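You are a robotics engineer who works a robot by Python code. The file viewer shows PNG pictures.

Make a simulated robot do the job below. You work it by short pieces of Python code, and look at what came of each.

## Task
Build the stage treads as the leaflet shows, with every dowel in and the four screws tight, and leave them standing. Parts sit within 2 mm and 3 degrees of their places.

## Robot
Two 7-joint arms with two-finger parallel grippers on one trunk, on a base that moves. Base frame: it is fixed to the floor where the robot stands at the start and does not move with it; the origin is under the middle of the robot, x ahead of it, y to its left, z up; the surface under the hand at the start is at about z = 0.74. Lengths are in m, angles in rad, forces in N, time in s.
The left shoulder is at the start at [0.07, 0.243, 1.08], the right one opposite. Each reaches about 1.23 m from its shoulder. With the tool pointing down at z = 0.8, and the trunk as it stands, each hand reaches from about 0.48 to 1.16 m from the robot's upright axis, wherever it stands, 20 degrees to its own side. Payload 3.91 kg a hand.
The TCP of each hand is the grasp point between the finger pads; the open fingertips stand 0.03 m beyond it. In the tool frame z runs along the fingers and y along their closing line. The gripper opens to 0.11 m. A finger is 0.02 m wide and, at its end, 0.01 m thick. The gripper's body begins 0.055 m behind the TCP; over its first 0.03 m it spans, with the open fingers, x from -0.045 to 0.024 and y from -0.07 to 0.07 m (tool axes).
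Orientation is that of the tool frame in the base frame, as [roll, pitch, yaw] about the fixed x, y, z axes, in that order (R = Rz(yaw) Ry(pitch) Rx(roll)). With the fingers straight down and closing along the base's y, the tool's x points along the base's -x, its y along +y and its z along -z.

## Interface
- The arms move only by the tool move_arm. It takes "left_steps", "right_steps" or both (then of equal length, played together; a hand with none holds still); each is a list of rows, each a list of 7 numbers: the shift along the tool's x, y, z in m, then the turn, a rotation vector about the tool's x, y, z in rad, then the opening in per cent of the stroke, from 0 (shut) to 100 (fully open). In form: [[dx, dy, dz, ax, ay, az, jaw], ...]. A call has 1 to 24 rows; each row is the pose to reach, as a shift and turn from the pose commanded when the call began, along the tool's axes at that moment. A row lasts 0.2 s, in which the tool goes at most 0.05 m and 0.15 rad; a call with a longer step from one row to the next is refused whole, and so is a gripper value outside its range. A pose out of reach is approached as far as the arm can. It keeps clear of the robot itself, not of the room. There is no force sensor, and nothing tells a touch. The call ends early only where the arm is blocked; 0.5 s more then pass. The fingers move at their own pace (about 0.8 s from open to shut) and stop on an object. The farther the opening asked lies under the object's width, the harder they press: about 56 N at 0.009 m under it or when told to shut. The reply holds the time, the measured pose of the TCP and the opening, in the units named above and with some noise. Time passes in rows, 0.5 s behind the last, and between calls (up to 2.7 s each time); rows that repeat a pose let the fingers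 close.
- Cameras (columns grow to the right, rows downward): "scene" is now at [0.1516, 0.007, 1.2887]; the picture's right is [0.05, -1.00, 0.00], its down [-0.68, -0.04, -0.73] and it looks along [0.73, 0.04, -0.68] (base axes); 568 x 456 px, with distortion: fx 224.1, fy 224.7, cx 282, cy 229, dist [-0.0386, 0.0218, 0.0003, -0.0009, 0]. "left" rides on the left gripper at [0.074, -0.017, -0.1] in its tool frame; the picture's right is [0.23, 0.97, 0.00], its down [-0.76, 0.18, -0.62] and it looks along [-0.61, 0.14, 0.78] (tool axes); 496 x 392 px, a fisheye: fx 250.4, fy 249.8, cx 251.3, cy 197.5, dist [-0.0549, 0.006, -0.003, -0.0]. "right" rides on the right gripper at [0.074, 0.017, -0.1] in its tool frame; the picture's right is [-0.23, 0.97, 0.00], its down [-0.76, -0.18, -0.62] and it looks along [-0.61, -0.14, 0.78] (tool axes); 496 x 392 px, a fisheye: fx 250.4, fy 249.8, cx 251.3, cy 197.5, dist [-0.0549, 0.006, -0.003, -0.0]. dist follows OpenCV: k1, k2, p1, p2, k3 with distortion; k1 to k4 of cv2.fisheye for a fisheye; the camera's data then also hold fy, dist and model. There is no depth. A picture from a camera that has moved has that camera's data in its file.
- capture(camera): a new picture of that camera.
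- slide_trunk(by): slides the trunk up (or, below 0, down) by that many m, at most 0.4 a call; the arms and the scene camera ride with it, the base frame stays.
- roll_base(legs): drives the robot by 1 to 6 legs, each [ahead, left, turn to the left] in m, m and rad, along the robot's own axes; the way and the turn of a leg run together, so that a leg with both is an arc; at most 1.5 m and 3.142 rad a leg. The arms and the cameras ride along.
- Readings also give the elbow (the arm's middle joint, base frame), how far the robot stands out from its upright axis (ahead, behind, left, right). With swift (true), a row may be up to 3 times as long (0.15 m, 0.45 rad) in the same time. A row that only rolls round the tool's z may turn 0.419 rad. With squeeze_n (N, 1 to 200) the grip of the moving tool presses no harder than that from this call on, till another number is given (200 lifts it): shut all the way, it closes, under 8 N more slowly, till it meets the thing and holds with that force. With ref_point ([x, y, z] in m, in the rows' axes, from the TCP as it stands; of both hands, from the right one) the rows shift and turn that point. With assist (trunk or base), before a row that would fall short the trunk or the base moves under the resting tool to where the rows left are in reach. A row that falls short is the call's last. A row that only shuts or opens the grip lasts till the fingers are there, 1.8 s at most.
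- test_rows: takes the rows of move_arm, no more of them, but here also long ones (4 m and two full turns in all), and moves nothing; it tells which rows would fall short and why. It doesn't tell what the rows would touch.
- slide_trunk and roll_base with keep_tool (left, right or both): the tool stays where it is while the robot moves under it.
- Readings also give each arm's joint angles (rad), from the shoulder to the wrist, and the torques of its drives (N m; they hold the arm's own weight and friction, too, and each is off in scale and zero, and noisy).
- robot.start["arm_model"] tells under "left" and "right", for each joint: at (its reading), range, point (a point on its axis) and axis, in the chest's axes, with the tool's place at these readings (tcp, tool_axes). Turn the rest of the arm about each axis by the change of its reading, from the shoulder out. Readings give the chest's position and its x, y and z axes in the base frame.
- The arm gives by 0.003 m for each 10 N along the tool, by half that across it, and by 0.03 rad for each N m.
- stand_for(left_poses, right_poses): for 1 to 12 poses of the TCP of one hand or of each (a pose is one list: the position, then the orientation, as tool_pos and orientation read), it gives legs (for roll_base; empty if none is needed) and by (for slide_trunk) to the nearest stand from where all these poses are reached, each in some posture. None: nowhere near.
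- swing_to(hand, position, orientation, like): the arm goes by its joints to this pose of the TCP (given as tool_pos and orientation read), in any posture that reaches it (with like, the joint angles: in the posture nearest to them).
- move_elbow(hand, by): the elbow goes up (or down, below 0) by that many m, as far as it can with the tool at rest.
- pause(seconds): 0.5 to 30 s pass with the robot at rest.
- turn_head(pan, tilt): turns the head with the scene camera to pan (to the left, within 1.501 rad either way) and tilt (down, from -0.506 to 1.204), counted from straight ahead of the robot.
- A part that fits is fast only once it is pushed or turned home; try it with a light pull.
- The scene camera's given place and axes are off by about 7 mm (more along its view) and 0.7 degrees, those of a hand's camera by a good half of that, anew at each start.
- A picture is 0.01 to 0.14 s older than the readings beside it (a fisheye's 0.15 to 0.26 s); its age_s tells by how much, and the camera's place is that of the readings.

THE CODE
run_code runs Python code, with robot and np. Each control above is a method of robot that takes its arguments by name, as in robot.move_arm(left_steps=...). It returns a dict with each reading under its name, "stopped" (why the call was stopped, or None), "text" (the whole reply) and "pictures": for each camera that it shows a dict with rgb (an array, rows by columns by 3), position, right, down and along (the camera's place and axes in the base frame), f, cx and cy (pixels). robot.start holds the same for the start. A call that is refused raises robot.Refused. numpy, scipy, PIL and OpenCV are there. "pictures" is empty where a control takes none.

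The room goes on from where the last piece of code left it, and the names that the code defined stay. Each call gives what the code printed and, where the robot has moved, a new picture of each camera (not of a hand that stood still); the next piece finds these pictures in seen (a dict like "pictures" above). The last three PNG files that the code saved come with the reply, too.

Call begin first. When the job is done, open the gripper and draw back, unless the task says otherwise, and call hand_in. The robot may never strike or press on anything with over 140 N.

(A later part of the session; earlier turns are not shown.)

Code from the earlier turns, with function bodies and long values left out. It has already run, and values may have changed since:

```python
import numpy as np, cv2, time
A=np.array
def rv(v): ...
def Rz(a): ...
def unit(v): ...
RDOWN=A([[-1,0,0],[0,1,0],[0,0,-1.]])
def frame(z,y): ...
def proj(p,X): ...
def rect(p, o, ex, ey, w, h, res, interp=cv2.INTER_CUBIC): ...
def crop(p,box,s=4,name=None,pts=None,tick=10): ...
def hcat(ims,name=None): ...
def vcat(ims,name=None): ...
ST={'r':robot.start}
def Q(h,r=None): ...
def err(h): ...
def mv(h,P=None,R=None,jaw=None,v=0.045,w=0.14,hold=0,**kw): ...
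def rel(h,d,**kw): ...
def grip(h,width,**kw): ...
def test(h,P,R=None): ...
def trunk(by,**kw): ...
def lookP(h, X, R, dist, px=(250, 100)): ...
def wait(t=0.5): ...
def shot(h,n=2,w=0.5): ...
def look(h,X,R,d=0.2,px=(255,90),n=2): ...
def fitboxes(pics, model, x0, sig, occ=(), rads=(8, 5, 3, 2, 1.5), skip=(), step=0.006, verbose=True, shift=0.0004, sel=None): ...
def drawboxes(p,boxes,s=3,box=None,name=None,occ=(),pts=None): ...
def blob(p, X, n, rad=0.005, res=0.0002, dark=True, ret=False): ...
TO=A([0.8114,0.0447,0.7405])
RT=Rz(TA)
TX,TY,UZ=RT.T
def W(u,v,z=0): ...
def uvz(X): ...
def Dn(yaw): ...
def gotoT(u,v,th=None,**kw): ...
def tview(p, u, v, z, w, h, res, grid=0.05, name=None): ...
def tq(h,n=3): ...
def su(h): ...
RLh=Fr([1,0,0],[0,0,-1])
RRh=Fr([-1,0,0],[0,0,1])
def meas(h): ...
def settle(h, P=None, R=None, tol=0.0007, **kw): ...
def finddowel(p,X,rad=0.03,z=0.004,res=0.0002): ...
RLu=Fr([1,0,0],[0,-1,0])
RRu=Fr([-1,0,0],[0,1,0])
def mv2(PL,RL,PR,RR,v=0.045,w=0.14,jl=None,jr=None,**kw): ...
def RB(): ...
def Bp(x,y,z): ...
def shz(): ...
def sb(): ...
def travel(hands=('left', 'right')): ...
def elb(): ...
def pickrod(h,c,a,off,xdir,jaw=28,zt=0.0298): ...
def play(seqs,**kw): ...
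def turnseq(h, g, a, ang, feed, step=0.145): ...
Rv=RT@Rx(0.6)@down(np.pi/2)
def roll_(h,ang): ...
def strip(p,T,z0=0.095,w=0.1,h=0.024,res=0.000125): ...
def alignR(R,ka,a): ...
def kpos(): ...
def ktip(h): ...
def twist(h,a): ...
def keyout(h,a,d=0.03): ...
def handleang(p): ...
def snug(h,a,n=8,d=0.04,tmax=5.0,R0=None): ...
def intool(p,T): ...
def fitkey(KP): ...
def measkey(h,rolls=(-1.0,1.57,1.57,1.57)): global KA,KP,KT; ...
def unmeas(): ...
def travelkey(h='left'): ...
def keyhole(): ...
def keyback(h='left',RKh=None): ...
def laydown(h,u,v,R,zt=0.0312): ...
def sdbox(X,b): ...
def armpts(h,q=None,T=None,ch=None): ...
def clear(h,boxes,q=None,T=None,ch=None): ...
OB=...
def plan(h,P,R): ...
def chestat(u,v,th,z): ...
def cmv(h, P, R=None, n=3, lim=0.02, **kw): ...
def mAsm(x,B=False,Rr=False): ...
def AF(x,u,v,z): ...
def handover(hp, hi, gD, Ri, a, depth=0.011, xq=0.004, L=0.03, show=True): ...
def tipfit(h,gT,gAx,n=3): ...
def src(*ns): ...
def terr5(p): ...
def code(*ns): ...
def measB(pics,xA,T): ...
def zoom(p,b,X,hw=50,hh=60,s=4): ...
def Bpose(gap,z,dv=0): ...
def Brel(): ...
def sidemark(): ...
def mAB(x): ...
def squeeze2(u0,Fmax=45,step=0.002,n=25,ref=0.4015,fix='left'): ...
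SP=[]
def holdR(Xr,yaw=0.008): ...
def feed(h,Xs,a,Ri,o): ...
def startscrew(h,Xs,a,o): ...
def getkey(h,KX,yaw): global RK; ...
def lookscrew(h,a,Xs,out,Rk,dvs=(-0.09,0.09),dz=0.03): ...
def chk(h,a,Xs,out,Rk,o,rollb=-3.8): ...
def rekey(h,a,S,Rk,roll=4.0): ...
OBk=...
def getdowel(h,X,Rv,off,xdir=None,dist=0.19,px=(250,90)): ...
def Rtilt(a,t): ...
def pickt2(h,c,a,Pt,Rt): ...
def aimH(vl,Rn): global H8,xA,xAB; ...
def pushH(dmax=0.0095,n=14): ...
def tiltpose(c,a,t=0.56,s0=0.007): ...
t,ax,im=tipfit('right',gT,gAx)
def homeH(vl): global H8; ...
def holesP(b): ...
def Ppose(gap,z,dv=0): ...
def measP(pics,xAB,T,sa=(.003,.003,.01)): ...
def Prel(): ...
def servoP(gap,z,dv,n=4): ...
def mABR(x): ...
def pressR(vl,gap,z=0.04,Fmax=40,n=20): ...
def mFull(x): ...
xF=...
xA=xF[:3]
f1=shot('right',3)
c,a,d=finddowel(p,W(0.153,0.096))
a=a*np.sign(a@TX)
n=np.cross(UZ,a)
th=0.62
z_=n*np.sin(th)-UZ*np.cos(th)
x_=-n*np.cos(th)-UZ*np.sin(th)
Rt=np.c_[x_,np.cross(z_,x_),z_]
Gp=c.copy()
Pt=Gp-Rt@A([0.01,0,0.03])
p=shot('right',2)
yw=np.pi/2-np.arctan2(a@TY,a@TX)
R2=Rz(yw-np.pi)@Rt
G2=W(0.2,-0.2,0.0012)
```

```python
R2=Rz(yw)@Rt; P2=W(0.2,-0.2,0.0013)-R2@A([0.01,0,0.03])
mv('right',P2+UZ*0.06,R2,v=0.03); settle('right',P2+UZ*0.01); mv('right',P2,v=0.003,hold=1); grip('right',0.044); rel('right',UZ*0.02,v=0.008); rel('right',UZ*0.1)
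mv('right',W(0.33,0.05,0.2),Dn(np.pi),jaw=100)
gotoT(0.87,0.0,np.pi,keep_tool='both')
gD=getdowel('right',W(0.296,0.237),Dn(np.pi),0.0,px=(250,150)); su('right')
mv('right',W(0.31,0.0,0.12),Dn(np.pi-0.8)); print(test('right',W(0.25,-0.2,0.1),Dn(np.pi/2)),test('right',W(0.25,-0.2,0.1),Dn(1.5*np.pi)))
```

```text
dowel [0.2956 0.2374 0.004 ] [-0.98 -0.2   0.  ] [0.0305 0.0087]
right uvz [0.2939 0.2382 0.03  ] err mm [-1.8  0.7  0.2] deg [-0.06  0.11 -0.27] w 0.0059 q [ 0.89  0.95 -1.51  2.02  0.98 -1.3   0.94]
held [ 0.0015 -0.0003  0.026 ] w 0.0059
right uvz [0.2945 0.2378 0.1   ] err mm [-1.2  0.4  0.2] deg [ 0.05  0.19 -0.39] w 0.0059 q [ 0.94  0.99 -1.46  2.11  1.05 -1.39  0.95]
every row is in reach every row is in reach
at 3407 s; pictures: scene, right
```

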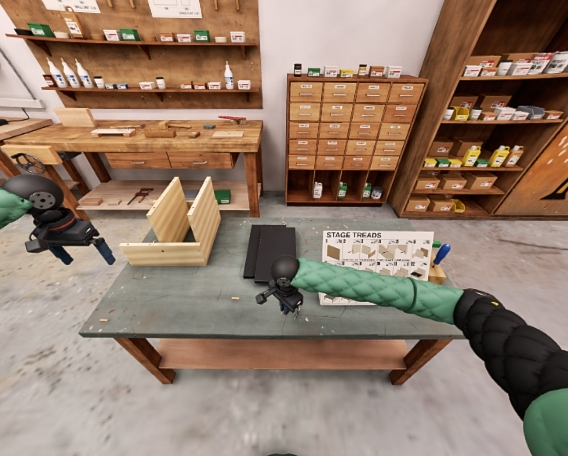

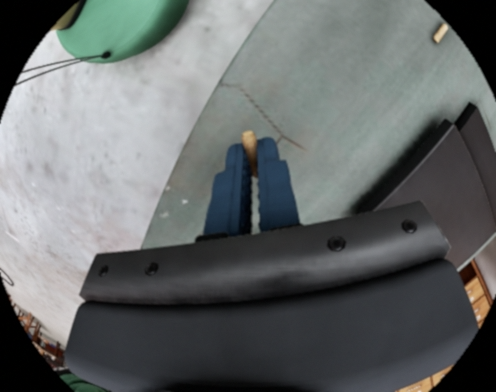

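```python
laydown('right',0.255,-0.2,Dn(np.pi/2)); mv('right',W(0.3,-0.05,0.3),Dn(np.pi),jaw=100)
mv2(Bp(0.55,0.3,0.4),RB()@RDOWN,Bp(0.55,-0.3,0.4),RB()@RDOWN); elb()
gotoT(0.87,0.64,np.pi); sb()
OB['drv']=OBk['drv']; OB['block']=OBk['block']
mv('left',W(0.33,0.6,0.25),Dn(np.pi)); p=look('left',W(0.275,0.61,0.004),Dn(np.pi),0.2,(250,150))
for X in (W(0.275,0.61),W(0.235,0.67)):
    f=finddowel(p,X); print(None if f is None else (uvz(f[0]),f[1]@RT,f[2]))
tview(p,0.25,0.63,0.004,0.22,0.2,0.0004,0.05,'a.png');
```

```text
elbows [ 0.57 -0.73  0.52] [0.57 0.73 0.53] [0.612, 0.27, 0.814, 0.817]
base uv [0.873 0.639] th -3.135 shz 1.325
(array([0.2748, 0.6091, 0.004 ]), array([0.3941, 0.9191, 0.    ]), array([0.0307, 0.0092]))
(array([0.2347, 0.6706, 0.004 ]), array([0.0128, 0.9999, 0.    ]), array([0.0308, 0.0101]))
at 3431 s; pictures: scene, right, left, a.png
```

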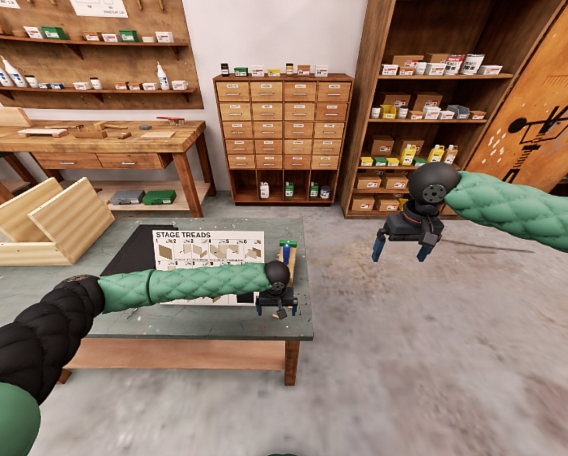

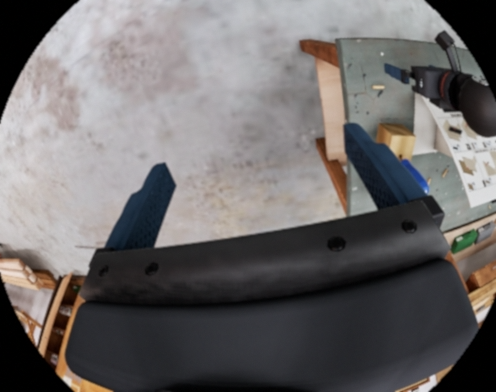

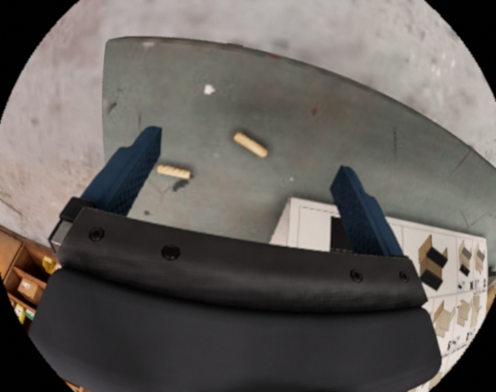

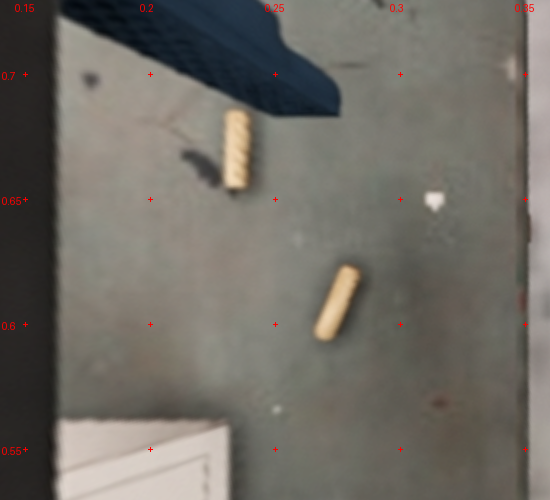

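```python
fa=finddowel(p,W(0.275,0.61)); fb=finddowel(p,W(0.235,0.67))
pickrod('left',fa[0],fa[1],0.0,TY); print(clear('left',OB)); mv('left',W(0.33,0.5,0.25),Dn(np.pi)); mv('left',Bp(0.55,0.3,0.4),RB()@RDOWN)
mv('right',W(0.28,0.72,0.22),Dn(np.pi+0.8)); mv('right',W(0.235,0.68,0.12),Dn(1.5*np.pi)); q=shot('right',2); f=finddowel(q,fb[0]); fb=f or fb; print(uvz(fb[0]))
pickrod('right',fb[0],fb[1],0.0,TY); print(clear('right',OB)); mv('right',W(0.3,0.75,0.25),Dn(np.pi+0.5)); mv('right',Bp(0.55,-0.3,0.4),RB()@RDOWN)
gotoT(0.87,-0.38,np.pi); sb()
mv('right',W(0.31,-0.18,0.2),Dn(np.pi-0.8)); laydown('right',0.31,-0.2,Dn(np.pi/2)); mv('right',W(0.32,-0.05,0.3),Dn(np.pi),jaw=100)
mv('left',W(0.25,-0.68,0.2),Dn(np.pi+0.8)); laydown('left',0.245,-0.69,Dn(1.5*np.pi)); mv('left',W(0.3,-0.62,0.25),Dn(np.pi),jaw=100)
```

```text
left uvz [0.2756 0.6072 0.0301] err mm [ 0.8 -1.9  0.3] deg [-0.19 -0.14 -0.07] w 0.0060 q [ 0.76  0.55 -1.33  1.9   0.86 -1.58  2.41]
held [ 0.0026 -0.0011  0.026 ] w 0.006
{'upper': ('leaf', 0.143), 'fore': ('leaf', 0.023), 'wrist': ('leaf', 0.014), 'body': ('leaf', 0.016), 'cam': ('leaf', 0.111)}
[0.2357 0.671  0.004 ]
right uvz [0.2347 0.6706 0.0299] err mm [-1.1 -0.4  0.1] deg [-0.29  0.04 -0.1 ] w 0.0061 q [ 1.05  0.57 -1.64  1.83  1.04 -1.35 -0.2 ]
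held [0.0005 0.0002 0.0257] w 0.0061
{'upper': ('table', 0.476), 'fore': ('leaf', 0.069), 'wrist': ('leaf', 0.059), 'body': ('drv', 0.061), 'cam': ('drv', 0.151)}
base uv [ 0.865 -0.385] th -3.143 shz 1.324
at 3495 s; pictures: scene, right, left
```

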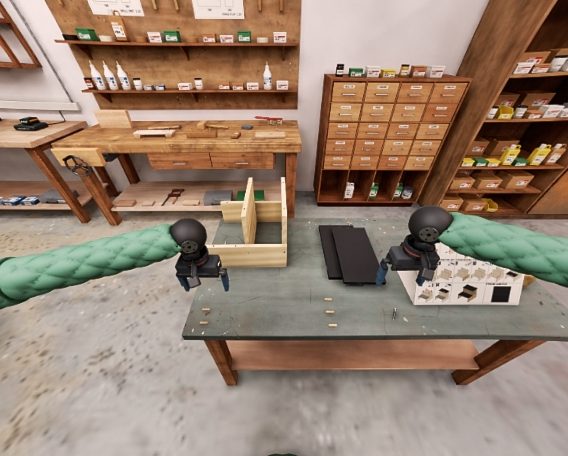

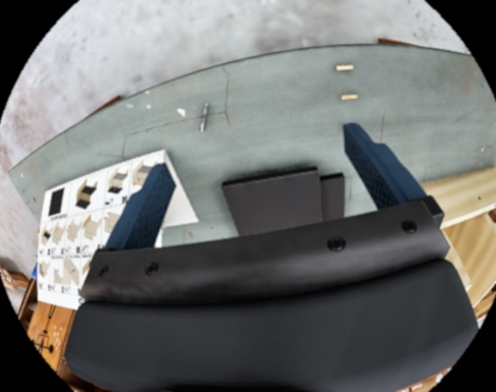

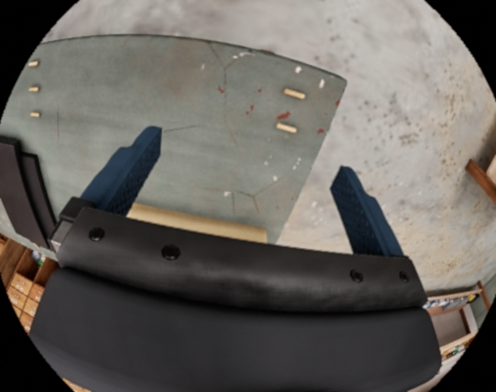

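```python
mv2(Bp(0.55,0.3,0.4),RB()@RDOWN,Bp(0.55,-0.3,0.4),RB()@RDOWN); gotoT(0.87,0.2,np.pi)
mv('left',W(0.3,-0.02,0.22),Dn(np.pi-0.47)); p=look('left',W(0.268,0.048,0.004),Dn(np.pi-0.47),0.18,(250,110),3); print(clear('left',OB))
def findscrew(p,X,head_dir):
    # bright steel on the dull table: axis by moments, ends by the profile
    res=0.0002; im=rect(p,X,TX,TY,0.09,0.09,res).astype(np.float32); g=im.mean(2); N=g.shape[0]; bg=cv2.GaussianBlur(g,(0,0),40); hp=np.abs(g-cv2.medianBlur(g.astype(np.uint8),81))
    best=None; yy,xx=np.mgrid[:N,:N]; U=(xx-N/2)*res; V=(yy-N/2)*res; a0=np.arctan2(head_dir@TY,head_dir@TX)
    for th in a0+np.arange(-0.3,0.301,0.01):
        s=U*np.cos(th)+V*np.sin(th); t=-U*np.sin(th)+V*np.cos(th); m=np.abs(s)<0.022; k=((t[m]+0.02)/res).round().astype(int); ok=(k>=0)&(k<200)
        pr=np.bincount(k[ok],g[m][ok],200)/np.maximum(1,np.bincount(k[ok],None,200)); sc=cv2.blur(pr[None],(15,1))[0]; sc=sc-0.5*(np.roll(sc,20)+np.roll(sc,-20)); sc[:25]=0; sc[-25:]=0
        if best is None or sc.max()>best[0]: best=(sc.max(),th,sc.argmax()*res-0.02)
    _,th,t0=best; a=TX*np.cos(th)+TY*np.sin(th); n=np.cross(UZ,a); c=X+n*t0
    line=rect(p,c,a,n,0.08,0.003,res).astype(np.float32).mean(2).mean(0); s=(np.arange(len(line))-len(line)/2)*res; b=np.median(np.r_[line[:30],line[-30:]]); on=s[line>b+0.3*(line.max()-b)]
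    c=c+a*(on.max()+on.min())/2; print('screw len %.1f'%((on.max()-on.min())*1000)); return c+a*0.0255,c-a*0.0255
hd,tp=findscrew(p,W(0.268,0.048,0.004),RT@unit([-0.89,0.45,0])); print(uvz(hd),uvz(tp))
tview(p,0.268,0.048,0.004,0.08,0.05,0.00012,0.01,'a.png');
```

```text
{'upper': ('table', 0.293), 'fore': ('leaf', 0.048), 'wrist': ('leaf', 0.042), 'body': ('leaf', 0.007), 'cam': ('leaf', 0.117)}
screw len 52.0
[0.2456 0.0601 0.004 ] [0.2906 0.0362 0.004 ]
at 3505 s; pictures: scene, right, left, a.png
```

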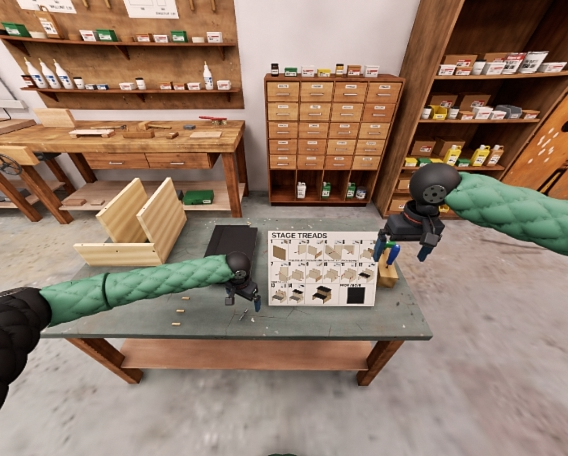

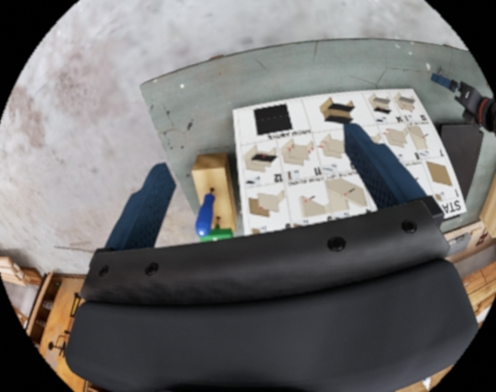

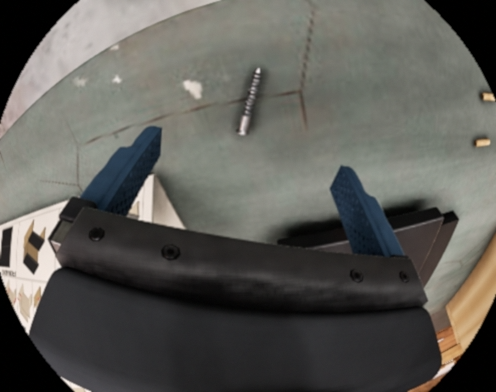

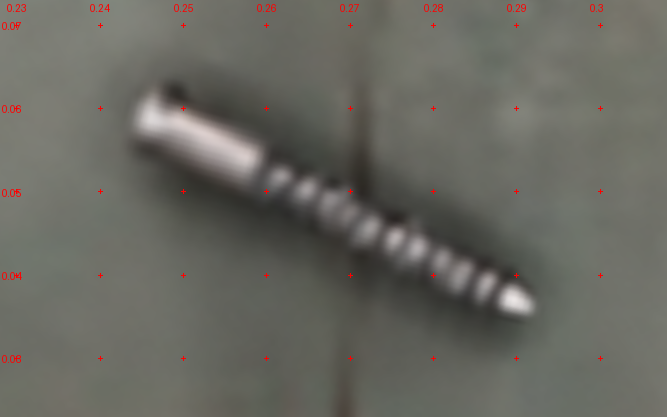

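```python
hd[2]=TO[2]+0.005; gH=pickrod('left',hd,tp-hd,0.035,tp-hd); mv('left',W(0.32,-0.05,0.3),Dn(np.pi)); travel()
gotoT(0.87,-0.3,np.pi); gotoT(0.87,-0.3,np.pi/2); gotoT(0.87,-1.2,np.pi/2); gotoT(0.45,-1.28,np.pi/2); gotoT(-0.05,-1.28,np.pi/2); sb()
trunk(1.31-shz(),keep_tool='both')
def present(gH):
    global hd,ax,RRs
    mv('right',W(0.25,-0.64,0.3),RRh,jaw=40); mv('right',W(0.16,-0.69,0.215),RRu)
    mv('left',W(-0.2,-0.7,0.36),Dn(0.8)); mv('left',W(-0.12,-0.69,0.26),Dn(0)); settle('left',W(-0.1,-0.69,0.236),Dn(0)); print(clear('left',OB))
    P,R=meas('left'); hd=P+R@A([gH[0],0,gH[2]]); ax=unit(R@A([1,0,0.04])); print(uvz(hd),ax@RT)
    RRs=frame(ax,RRu[:,1]); mv('right',None,RRs); settle('right',hd-ax*0.05); su('right'); print(clear('right',OB))
    t1=shot('right',3); t2=shot('left',3); c=proj(t1,hd)[0]
    hcat([crop(t1,np.r_[c-25,c+25],9,pts=proj(t1,[hd,hd+ax*0.014,hd+ax*0.025])),crop(t2,(225,125,280,175),9,pts=proj(t2,[hd+ax*0.05,hd]))],'a.png')
present(gH)
```

```text
left uvz [0.2764 0.043  0.0306] err mm [-0.1 -0.7  0.8] deg [-0.36 -0.   -0.42] w 0.0052 q [ 0.88  0.79 -1.48  1.97  0.96 -1.4   0.71]
held [-0.0351 -0.001   0.0252] w 0.0052
base uv [-0.058 -1.287] th 1.577 shz 1.420
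{'upper': ('L', 0.314), 'fore': ('A', 0.161), 'wrist': ('A', 0.116), 'body': ('A', 0.068), 'cam': ('A', 0.145)}
[-0.0657 -0.69    0.2119] [-0.9992  0.0012 -0.0388]
right uvz [-0.016  -0.6904  0.2133] err mm [-0.3 -0.3 -0.6] deg [-0.05 -0.28 -0.18] w 0.0442 q [ 0.43  0.81 -0.87  2.02  2.26 -0.66  1.72]
{'upper': ('table', 0.332), 'fore': ('R', 0.125), 'wrist': ('R', 0.071), 'body': ('R', 0.039), 'cam': ('A', 0.125)}
at 3561 s; pictures: scene, right, left, a.png
```

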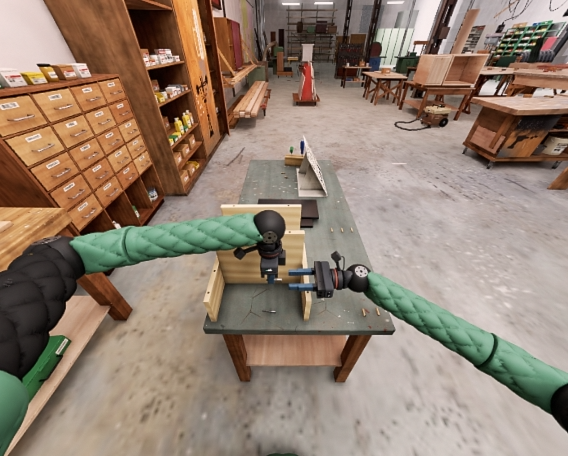

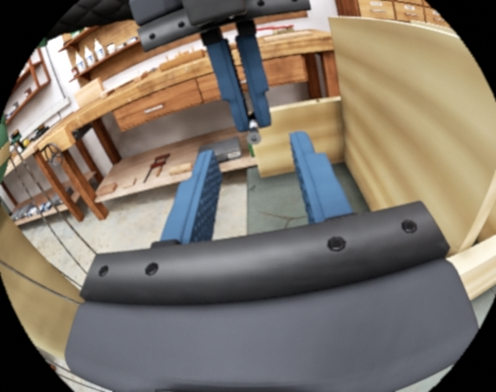

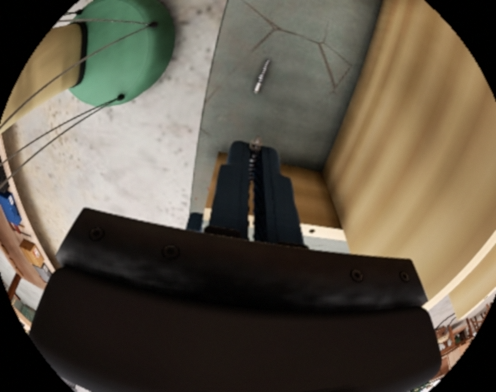

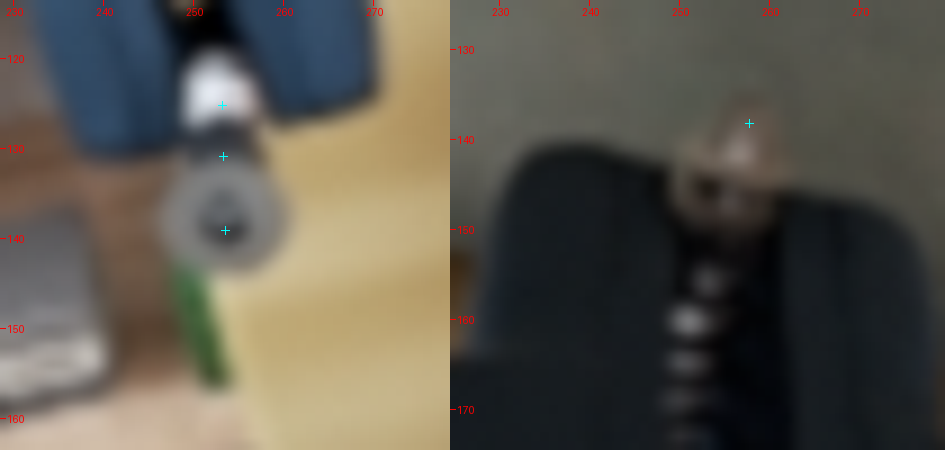

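```python
def takescrew(dz):
    global SP
    mv('right',hd+UZ*dz+ax*(0.021-0.03),v=0.006,jaw=30); grip('right',0); su('right')
    grip('left',0.04); rel('left',-TX*0.02+UZ*0.03,v=0.01); mv('left',W(-0.22,-0.70,0.32),jaw=100)
    mv('right',W(-0.02,-0.68,0.23),RRu); mv('left',W(-0.2,-0.7,0.38),Dn(np.pi/2))
    PvL=lookP('left',W(-0.09,-0.68,0.23),Rv,0.19,(212,95)); print(uvz(PvL)); mv('left',PvL+UZ*0.04-TX*0.05,Rv); mv('left',PvL,Rv); su('left'); SP=[]
    for a in (0.6,-1.57,-1.57):
        roll_('right',a); wait(); T=meas('right'); SP.append((T,shot('left',3,0)))
    roll_('right',2.54); su('right')
    vcat([strip(p,T,z0=0.045,w=0.06,h=0.02,res=0.00008) for T,p in SP],'a.png')
takescrew(0.0012)
```

```text
right uvz [-0.0573 -0.6902  0.2132] err mm [-0.6 -0.2 -0.3] deg [-0.25 -0.16  0.21] w 0.0082 q [ 0.47  0.75 -0.92  2.01  2.19 -0.61  1.77]
[-0.1254 -0.7077  0.3087]
left uvz [-0.1275 -0.7066  0.3104] err mm [-2.   1.   1.7] deg [ 0.   -0.08  0.19] w 0.1101 q [ 1.19  0.7  -1.44  2.41  0.67 -1.74  1.57]
right uvz [-0.0225 -0.6795  0.2291] err mm [-2.5  0.5 -0.9] deg [0.09 0.05 0.32] w 0.0082 q [ 0.42  0.77 -0.82  2.    2.28 -0.69  1.72]
at 3581 s; pictures: scene, right, left, a.png
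```

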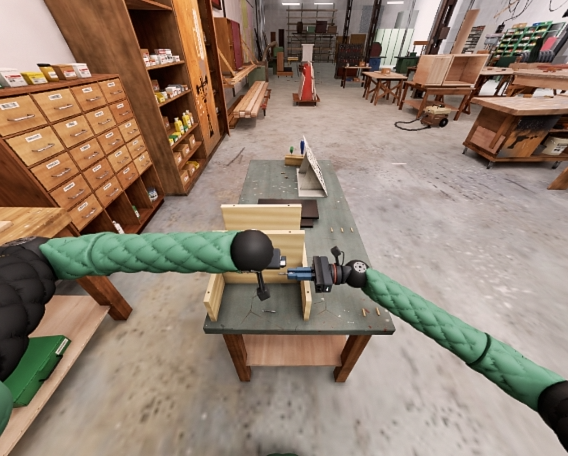

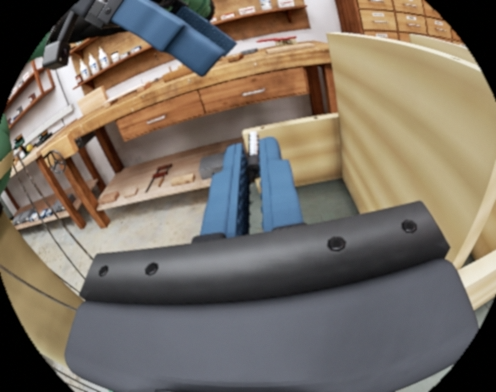

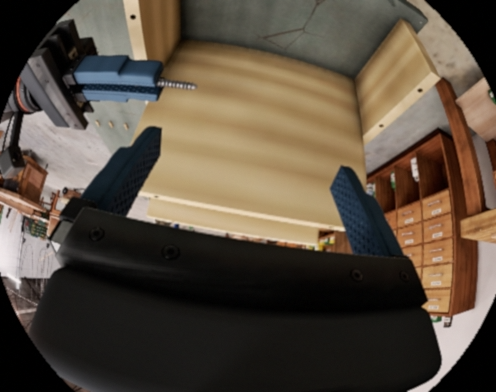

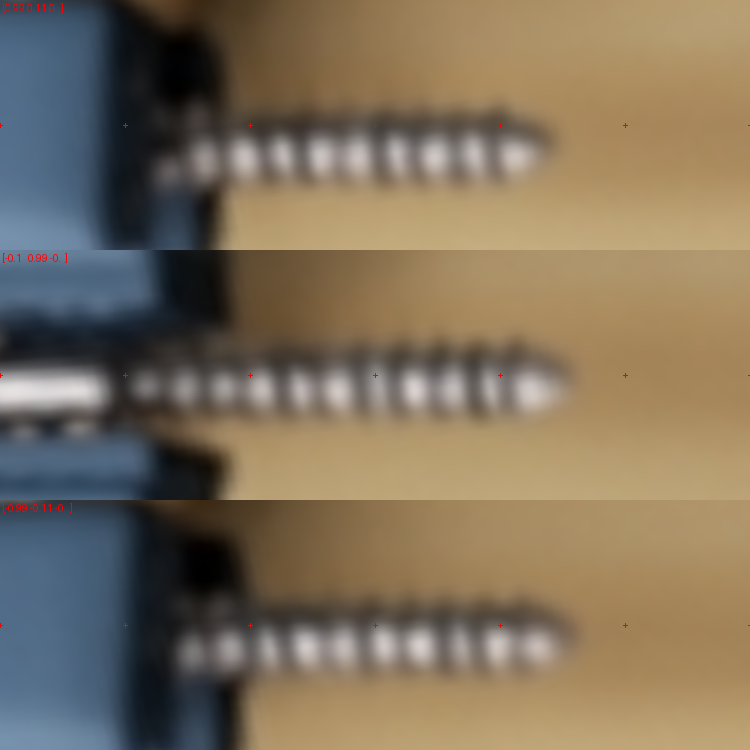

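```python
gT=A([0.0004,-0.0007,0.060]); gAx=A([0,0,1.])
def leftaway():
    rel('left',UZ*0.05-TX*0.06); mv('left',W(-0.42,-0.64,0.38),Dn(np.pi/2)); mv('left',W(-0.46,-0.58,0.26),RLh,jaw=40)
def holdL(vl,z=0.19):
    X=AF(xA,-0.1615,vl,z); R=Rz(xA[2])@RLu; a=R[:,2]
    mv('left',X-a*0.08-UZ*0.0,R,jaw=38); p=shot('left',3); return p
def gripL(vl,z=0.19):
    X=AF(xA,-0.1615,vl,z); R=Rz(xA[2])@RLu; a=R[:,2]
    settle('left',X-a*0.04,R,jaw=38); mv('left',X+a*0.015,v=0.012,hold=1); e=(meas('left')[0]-X)@TY
    if abs(e)>0.0009: rel('left',-TY*e,hold=1)
    grip('left',0); su('left')
def refit(pics,s=0.004):
    global xA,xF
    x=fitboxes(pics,lambda x: mFull(np.r_[x,xF[3:]]),xA,[s,s,s*4],rads=(8,5,3,2,1.5) if s>0.003 else (4,3,2,1.5)); xA=x; xF=np.r_[x,xF[3:]]; OB['A'],OB['L'],OB['B'],OB['R']=mFull(xF); print('xA',xA)
leftaway(); mv('right',W(0.17,-0.66,0.23)); mv('right',W(0.17,-0.58,0.13))
pl=holdL(0.0); Xs=AF(xA,0.1795,0,0.098); mv('right',Xs+TX*0.1-UZ*0.012,RRu); u1=shot('right',3); refit([pl,u1]); gripL(0.0)
u1=shot('right',3); Xs=blob(u1,AF(xA,0.1795,0,0.098),TX,0.006); print(uvz(Xs),uvz(AF(xA,0.1795,0,0.098))); drawboxes(u1,mFull(xF),2,pts=Xs,name='a.png'); su('right')
```

```text
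n 896 med|r| 0.26 inl 0.83 shifts mm [-0.2  0.2 -1.   0.2 -0.2 -0.2]
xA [-0.1508 -0.5408  0.0171]
left uvz [-0.2979 -0.5432  0.1922] err mm [-0.6  0.1  2.2] deg [ 0.24  0.38 -0.  ] w 0.0180 q [ 0.46  0.8  -0.64  1.59  2.47 -1.11  1.54]
[ 0.0287 -0.5372  0.0992] [ 0.0287 -0.5377  0.098 ]
right uvz [ 0.1272 -0.5372  0.0844] err mm [-1.4  0.6 -1.6] deg [-0.22 -0.01  0.09] w 0.0082 q [ 0.44  0.68 -0.71  1.43  2.43 -1.14  1.41]
at 3603 s; pictures: scene, right, left, a.png
```

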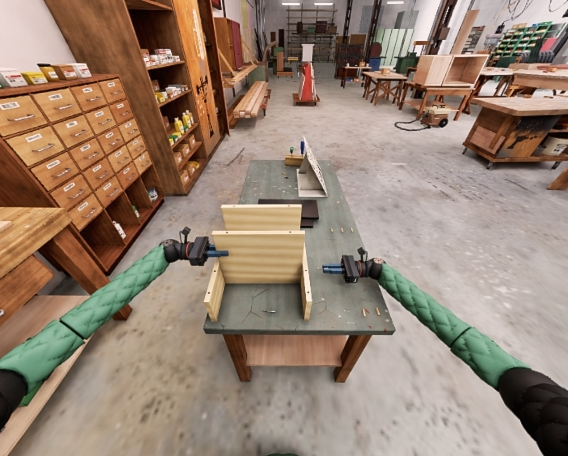

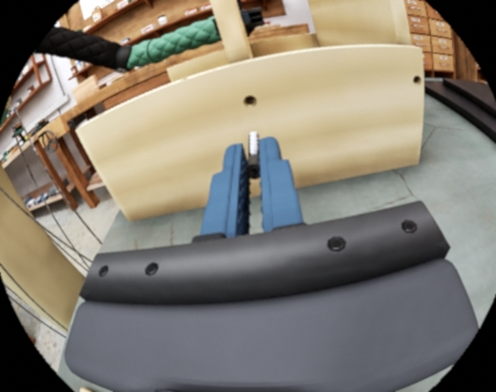

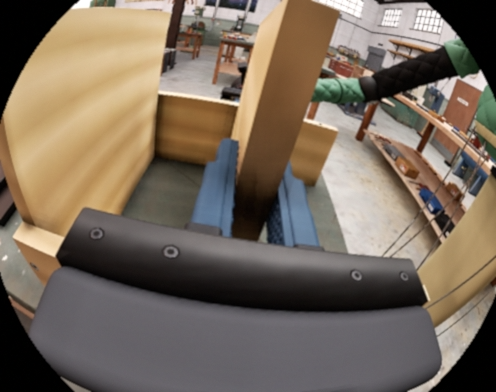

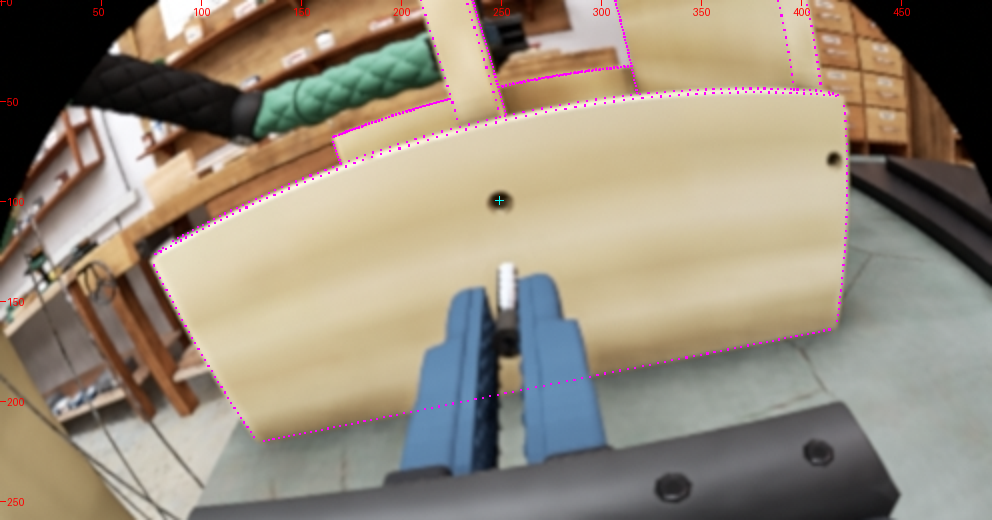

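```python
aR=-Rz(xA[2])@TX; Xs=W(*uvz(Xs)[:2],0.0982); Ri=alignR(Rz(xA[2])@RRu,gAx,aR)
for r in (-1.3,-1,0,1,1.5,2.0,2.2):
    R=rv(aR*r)@Ri; c=clear('right',{'table':OB['table']},T=(Xs+aR*0.022-R@gT,R)); print(r,c['body'][1],c['cam'][1],end=' | ')
print()
Ri=rv(-aR*1.25)@Ri; mv('right',Xs-aR*0.03-Ri@gT,Ri); su('right'); feed('right',Xs,aR,Ri,'left')
```

```text
-1.3 0.017 0.111 | -1 0.014 0.13 | 0 0.053 0.151 | 1 0.012 0.101 | 1.5 0.022 0.063 | 2.0 0.022 0.027 | 2.2 0.026 0.015 | 
right uvz [ 0.1177 -0.5346  0.0985] err mm [-0.9  0.5 -0.2] deg [-0.12 -0.18  0.18] w 0.0082 q [ 0.36  0.56 -0.49  1.44  2.22 -1.25  0.3 ]
right uvz [ 0.0972 -0.5347  0.0987] err mm [ 0.5  0.8 -0. ] deg [-0.3   0.26 -0.42] w 0.0082 q [ 0.36  0.55 -0.51  1.46  2.22 -1.21  0.3 ]
0 [4.4 0.6 0.1] [ 0.1  0.6 -0.4] o -0.2980
1 [0.3 1.5 0.8] [ 0.4 -0.2  0.7] o -0.2980
2 [-3.6 -0.2  0.9] [ 0.4 -0.2  0.2] o -0.2980
3 [-6.8  0.5 -0.1] [ 3.3 -0.7 -0.9] o -0.2981
4 [-11.    0.4  -0.3] [ 2.5 -3.5 -1.4] o -0.2981
5 [-15.8   0.9   0.5] [ 2.8  0.1 -0.4] o -0.2981
6 [-16.1   0.2   0.8] [ 3.3 -0.2 -2.2] o -0.2981
7 [-18.5  -0.3   1. ] [ 5.4 -0.9 -2.3] o -0.2981
8 [-20.    0.4  -0.5] [ 4.7 -2.2 -1.9] o -0.2981
9 [-21.3   0.1   1.2] [ 8.2 -2.5 -1.9] o -0.2981
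10 [-20.7  -0.1   0.2] [11.9 -1.1 -2.6] o -0.2982
at 3623 s; pictures: scene, right, left, a.png
```

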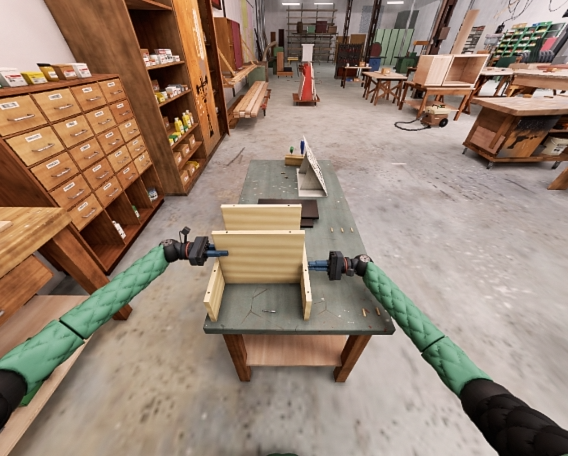

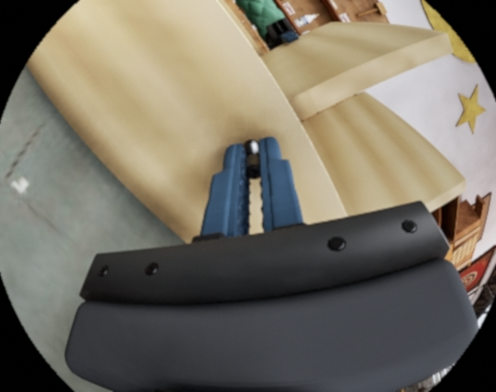

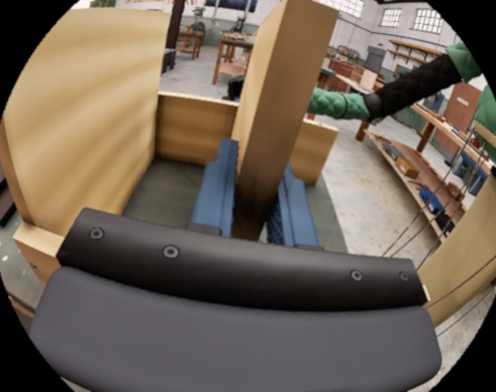

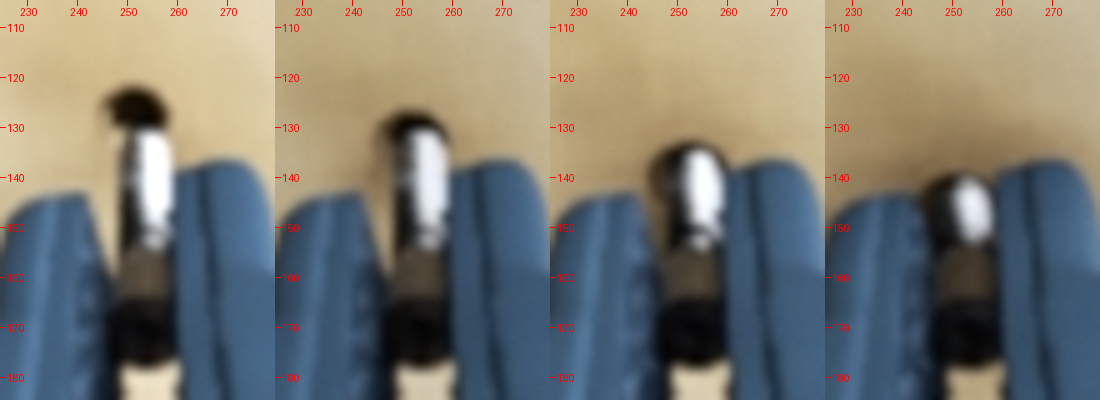

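```python
def startscrew(h,Xs,a,o,angs,pull=True):
    g=gT-gAx*0.04
    for i,d in enumerate(angs):
        play({h:turnseq(h,g,a,d,0.0005*d)}); t=tq(h,1); P,R=meas(h)
        print(i,((P+R@gT-Xs)@RT*1000).round(1),'o %.4f'%uvz(meas(o)[0])[0],'t7 %.2f'%t[6],Q(h).round(2),ST['r'][h+'_gripper_width'],(err(h)[1]@RT).round(1))
    for i in range(6 if pull else 0):
        rel(h,-a*0.002); wait(); P,R=meas(h); print('pull',((P+R@gT-Xs)@RT*1000).round(1),(err(h)[0]@RT).round(1))
        if (err(h)[0]@a)>2.5: break
startscrew('right',Xs,aR,'left',[0.9,0.9,0.85])
```

```text
0 [-22.6   0.4   0.9] o -0.2974 t7 0.66 [ 0.44  0.6  -0.68  1.47  2.34 -1.09  1.13] 0.0083 [ 0.4  0.4 -0.5]
1 [-23.6   1.6   0.1] o -0.2974 t7 0.55 [ 0.52  0.67 -0.85  1.46  2.5  -1.03  1.94] 0.0082 [ 0.3  0.4 -0.3]
2 [-24.    1.6   0.7] o -0.2974 t7 0.54 [ 0.59  0.71 -0.97  1.47  2.61 -0.98  2.71] 0.0081 [ 0.5  0.4 -0.5]
pull [-24.    1.6   0.8] [1.1 2.2 0.5]
pull [-23.5   0.5   0.7] [0.4 1.1 0.8]
pull [-23.5   0.3   0.7] [-1.7  0.9  0.8]
pull [-23.5   0.7   0.6] [-3.6  0.9  0.8]
at 3633 s; pictures: scene, right
```

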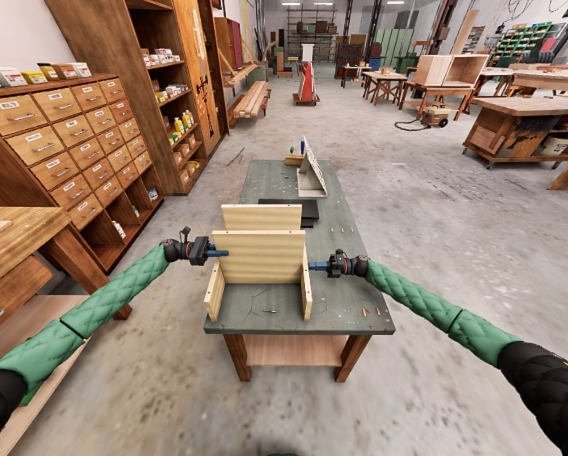

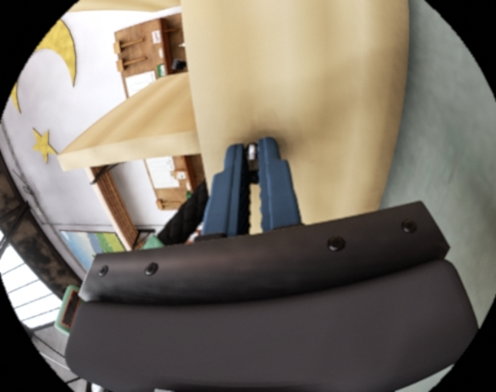

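```python
def regripturn(h,Xs,a,o,ang=2.6):
    rel(h,a*0.0035); grip(h,0.026); play({h:turnseq(h,gT-gAx*0.04,a,-ang,0,0.14)}); wait()
    P,R=meas(h); e=P+R@gT-Xs; e-=a*(e@a); rel(h,-e,hold=1); grip(h,0); startscrew(h,Xs,a,o,[ang/2,ang/2],pull=False)
    grip(h,0.03); rel(h,-a*0.06,v=0.01)
regripturn('right',Xs,aR,'left')
mv('right',W(0.2,-0.58,0.15),RRu); grip('left',0.04); rel('left',-TX*0.09,v=0.02)
mv('left',W(-0.46,-0.62,0.26),RLh); mv('left',W(-0.35,-0.68,0.36),Dn(np.pi/2),jaw=100); mv('left',W(-0.13,-0.69,0.27),Dn(0)); 
cmv('left',lookP('left',W(-0.11,-0.68,0.004),Dn(0),0.19,(250,125)),n=2); p=shot('left',3)
hd,tp=findscrew(p,W(-0.11,-0.68,0.004),RT@unit([1,-0.1,0])); print(uvz(hd),uvz(tp)); tview(p,-0.11,-0.68,0.004,0.09,0.05,0.00012,0.01,'a.png');
```

```text
0 [-22.6  -0.1  -0.1] o -0.2980 t7 0.45 [ 0.44  0.61 -0.7   1.47  2.36 -1.08  1.56] 0.0086 [ 0.3  0.3 -0.6]
1 [-23.    0.5  -0.7] o -0.2980 t7 0.53 [ 0.58  0.71 -0.96  1.47  2.6  -0.99  2.72] 0.0086 [ 0.3  0.4 -0.4]
left clear {'wrist': ('A', 0.078), 'body': ('A', 0.055)} q [ 0.96  0.61 -1.45  1.97  1.01 -1.55 -0.24]
screw len 32.4
[-0.0792 -0.6842  0.004 ] [-0.1299 -0.6786  0.004 ]
at 3665 s; pictures: scene, right, left, a.png
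```

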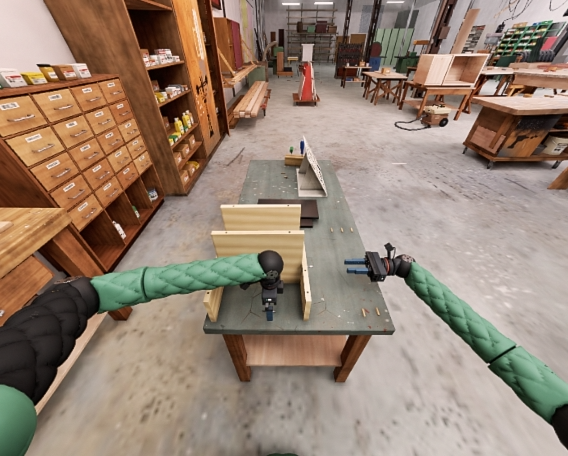

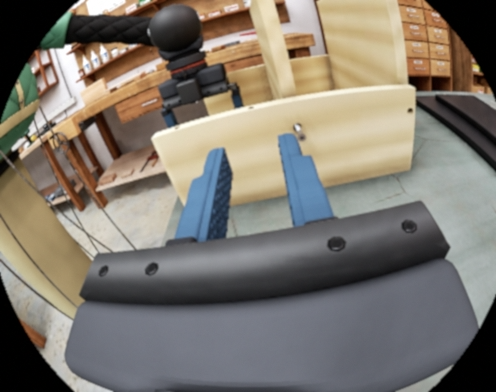

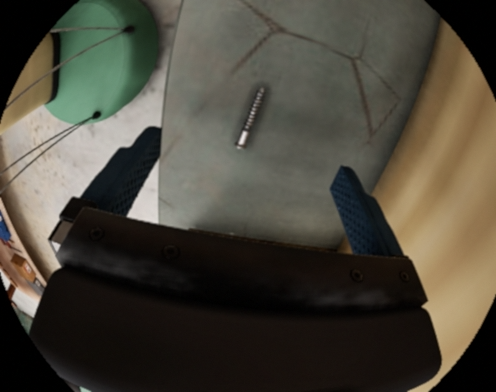

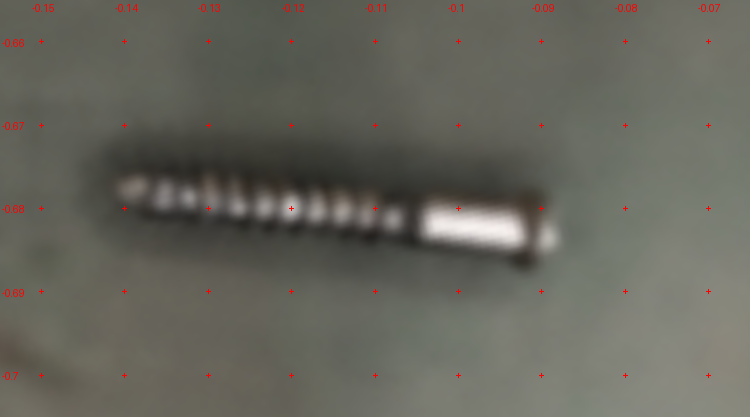

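```python
hd,tp=W(-0.0905,-0.6825,0.005),W(-0.141,-0.6773,0.003)
gH=pickrod('left',hd,tp-hd,0.035,-TX); mv('left',W(-0.14,-0.69,0.3))
mv('right',W(0.22,-0.64,0.25),RRu,jaw=40)
def present(gH):
    global hd,ax,RRs
    mv('right',W(0.16,-0.69,0.215),RRu,jaw=40)
    mv('left',W(-0.12,-0.69,0.26),Dn(0)); settle('left',W(-0.1,-0.69,0.236),Dn(0))
    P,R=meas('left'); hd=P+R@A([gH[0],0,gH[2]]); ax=unit(R@A([1,0,0.04])); print(uvz(hd),ax@RT)
    RRs=frame(ax,RRu[:,1]); mv('right',None,RRs); settle('right',hd-ax*0.05); su('right')
    t1=shot('right',3); t2=shot('left',3); c=proj(t1,hd)[0]
    hcat([crop(t1,np.r_[c-25,c+25],9,pts=proj(t1,[hd,hd+ax*0.014,hd+ax*0.025])),crop(t2,(225,125,280,175),9,pts=proj(t2,[hd+ax*0.05,hd]))],'a.png')
present(gH)
```

```text
left uvz [-0.1271 -0.6794  0.0295] err mm [-1.8 -0.5 -0.3] deg [ 0.02 -0.06  0.03] w 0.0051 q [ 0.93  0.64 -1.5   1.92  0.97 -1.46 -0.38]
held [-0.0368  0.0002  0.0238] w 0.0051
[-0.0623 -0.6893  0.2119] [-0.9992 -0.0073 -0.0391]
right uvz [-0.0119 -0.6896  0.2137] err mm [ 0.4 -0.6 -0.2] deg [ 0.07 -0.27  0.13] w 0.0444 q [ 0.33  0.74 -0.72  2.01  2.14 -0.76  1.8 ]
at 3686 s; pictures: scene, right, left, a.png
```

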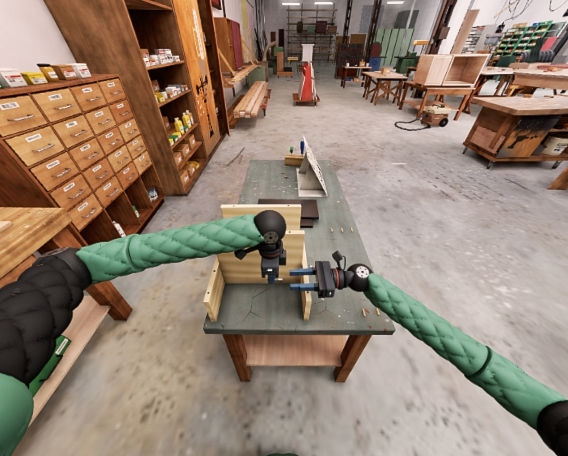

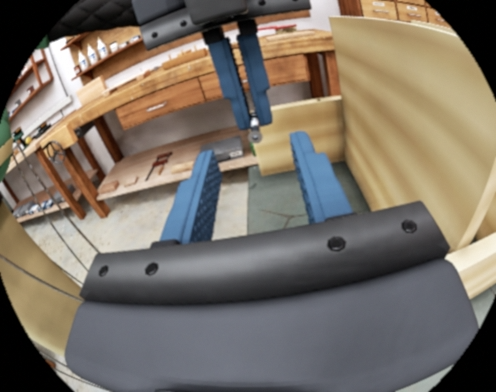

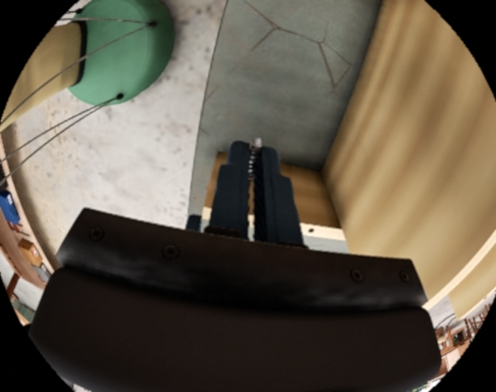

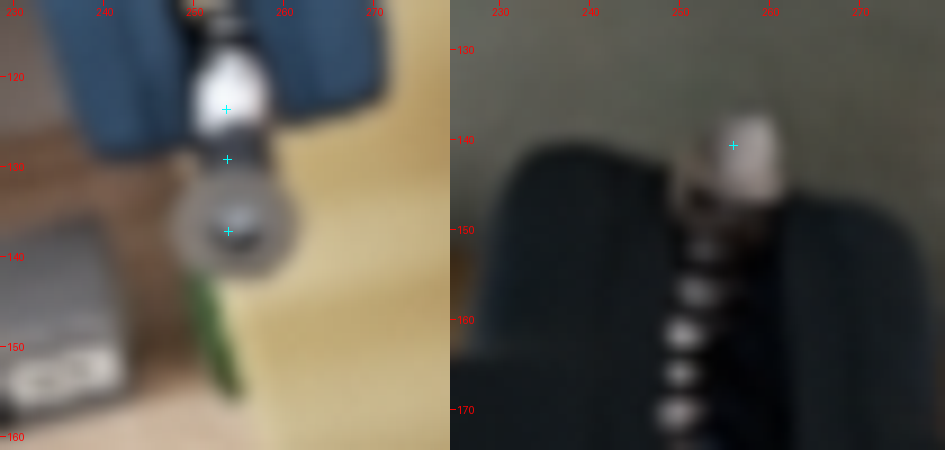

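```python
takescrew(0.0007)
```

```text
right uvz [-0.0527 -0.6894  0.211 ] err mm [ 0.5 -0.2 -2. ] deg [-0.11 -0.26 -0.39] w 0.0080 q [ 0.36  0.69 -0.78  2.01  2.07 -0.71  1.86]
[-0.1254 -0.7077  0.3087]
left uvz [-0.1264 -0.7053  0.3104] err mm [-1.   2.4  1.7] deg [ 0.   -0.12  0.39] w 0.1097 q [ 1.22  0.7  -1.46  2.41  0.69 -1.73  1.59]
right uvz [-0.0201 -0.6812  0.2299] err mm [-0.1 -1.2 -0.1] deg [ 0.26 -0.21 -0.32] w 0.0083 q [ 0.33  0.71 -0.69  2.01  2.14 -0.76  1.82]
at 3708 s; pictures: scene, right, left, a.png
```

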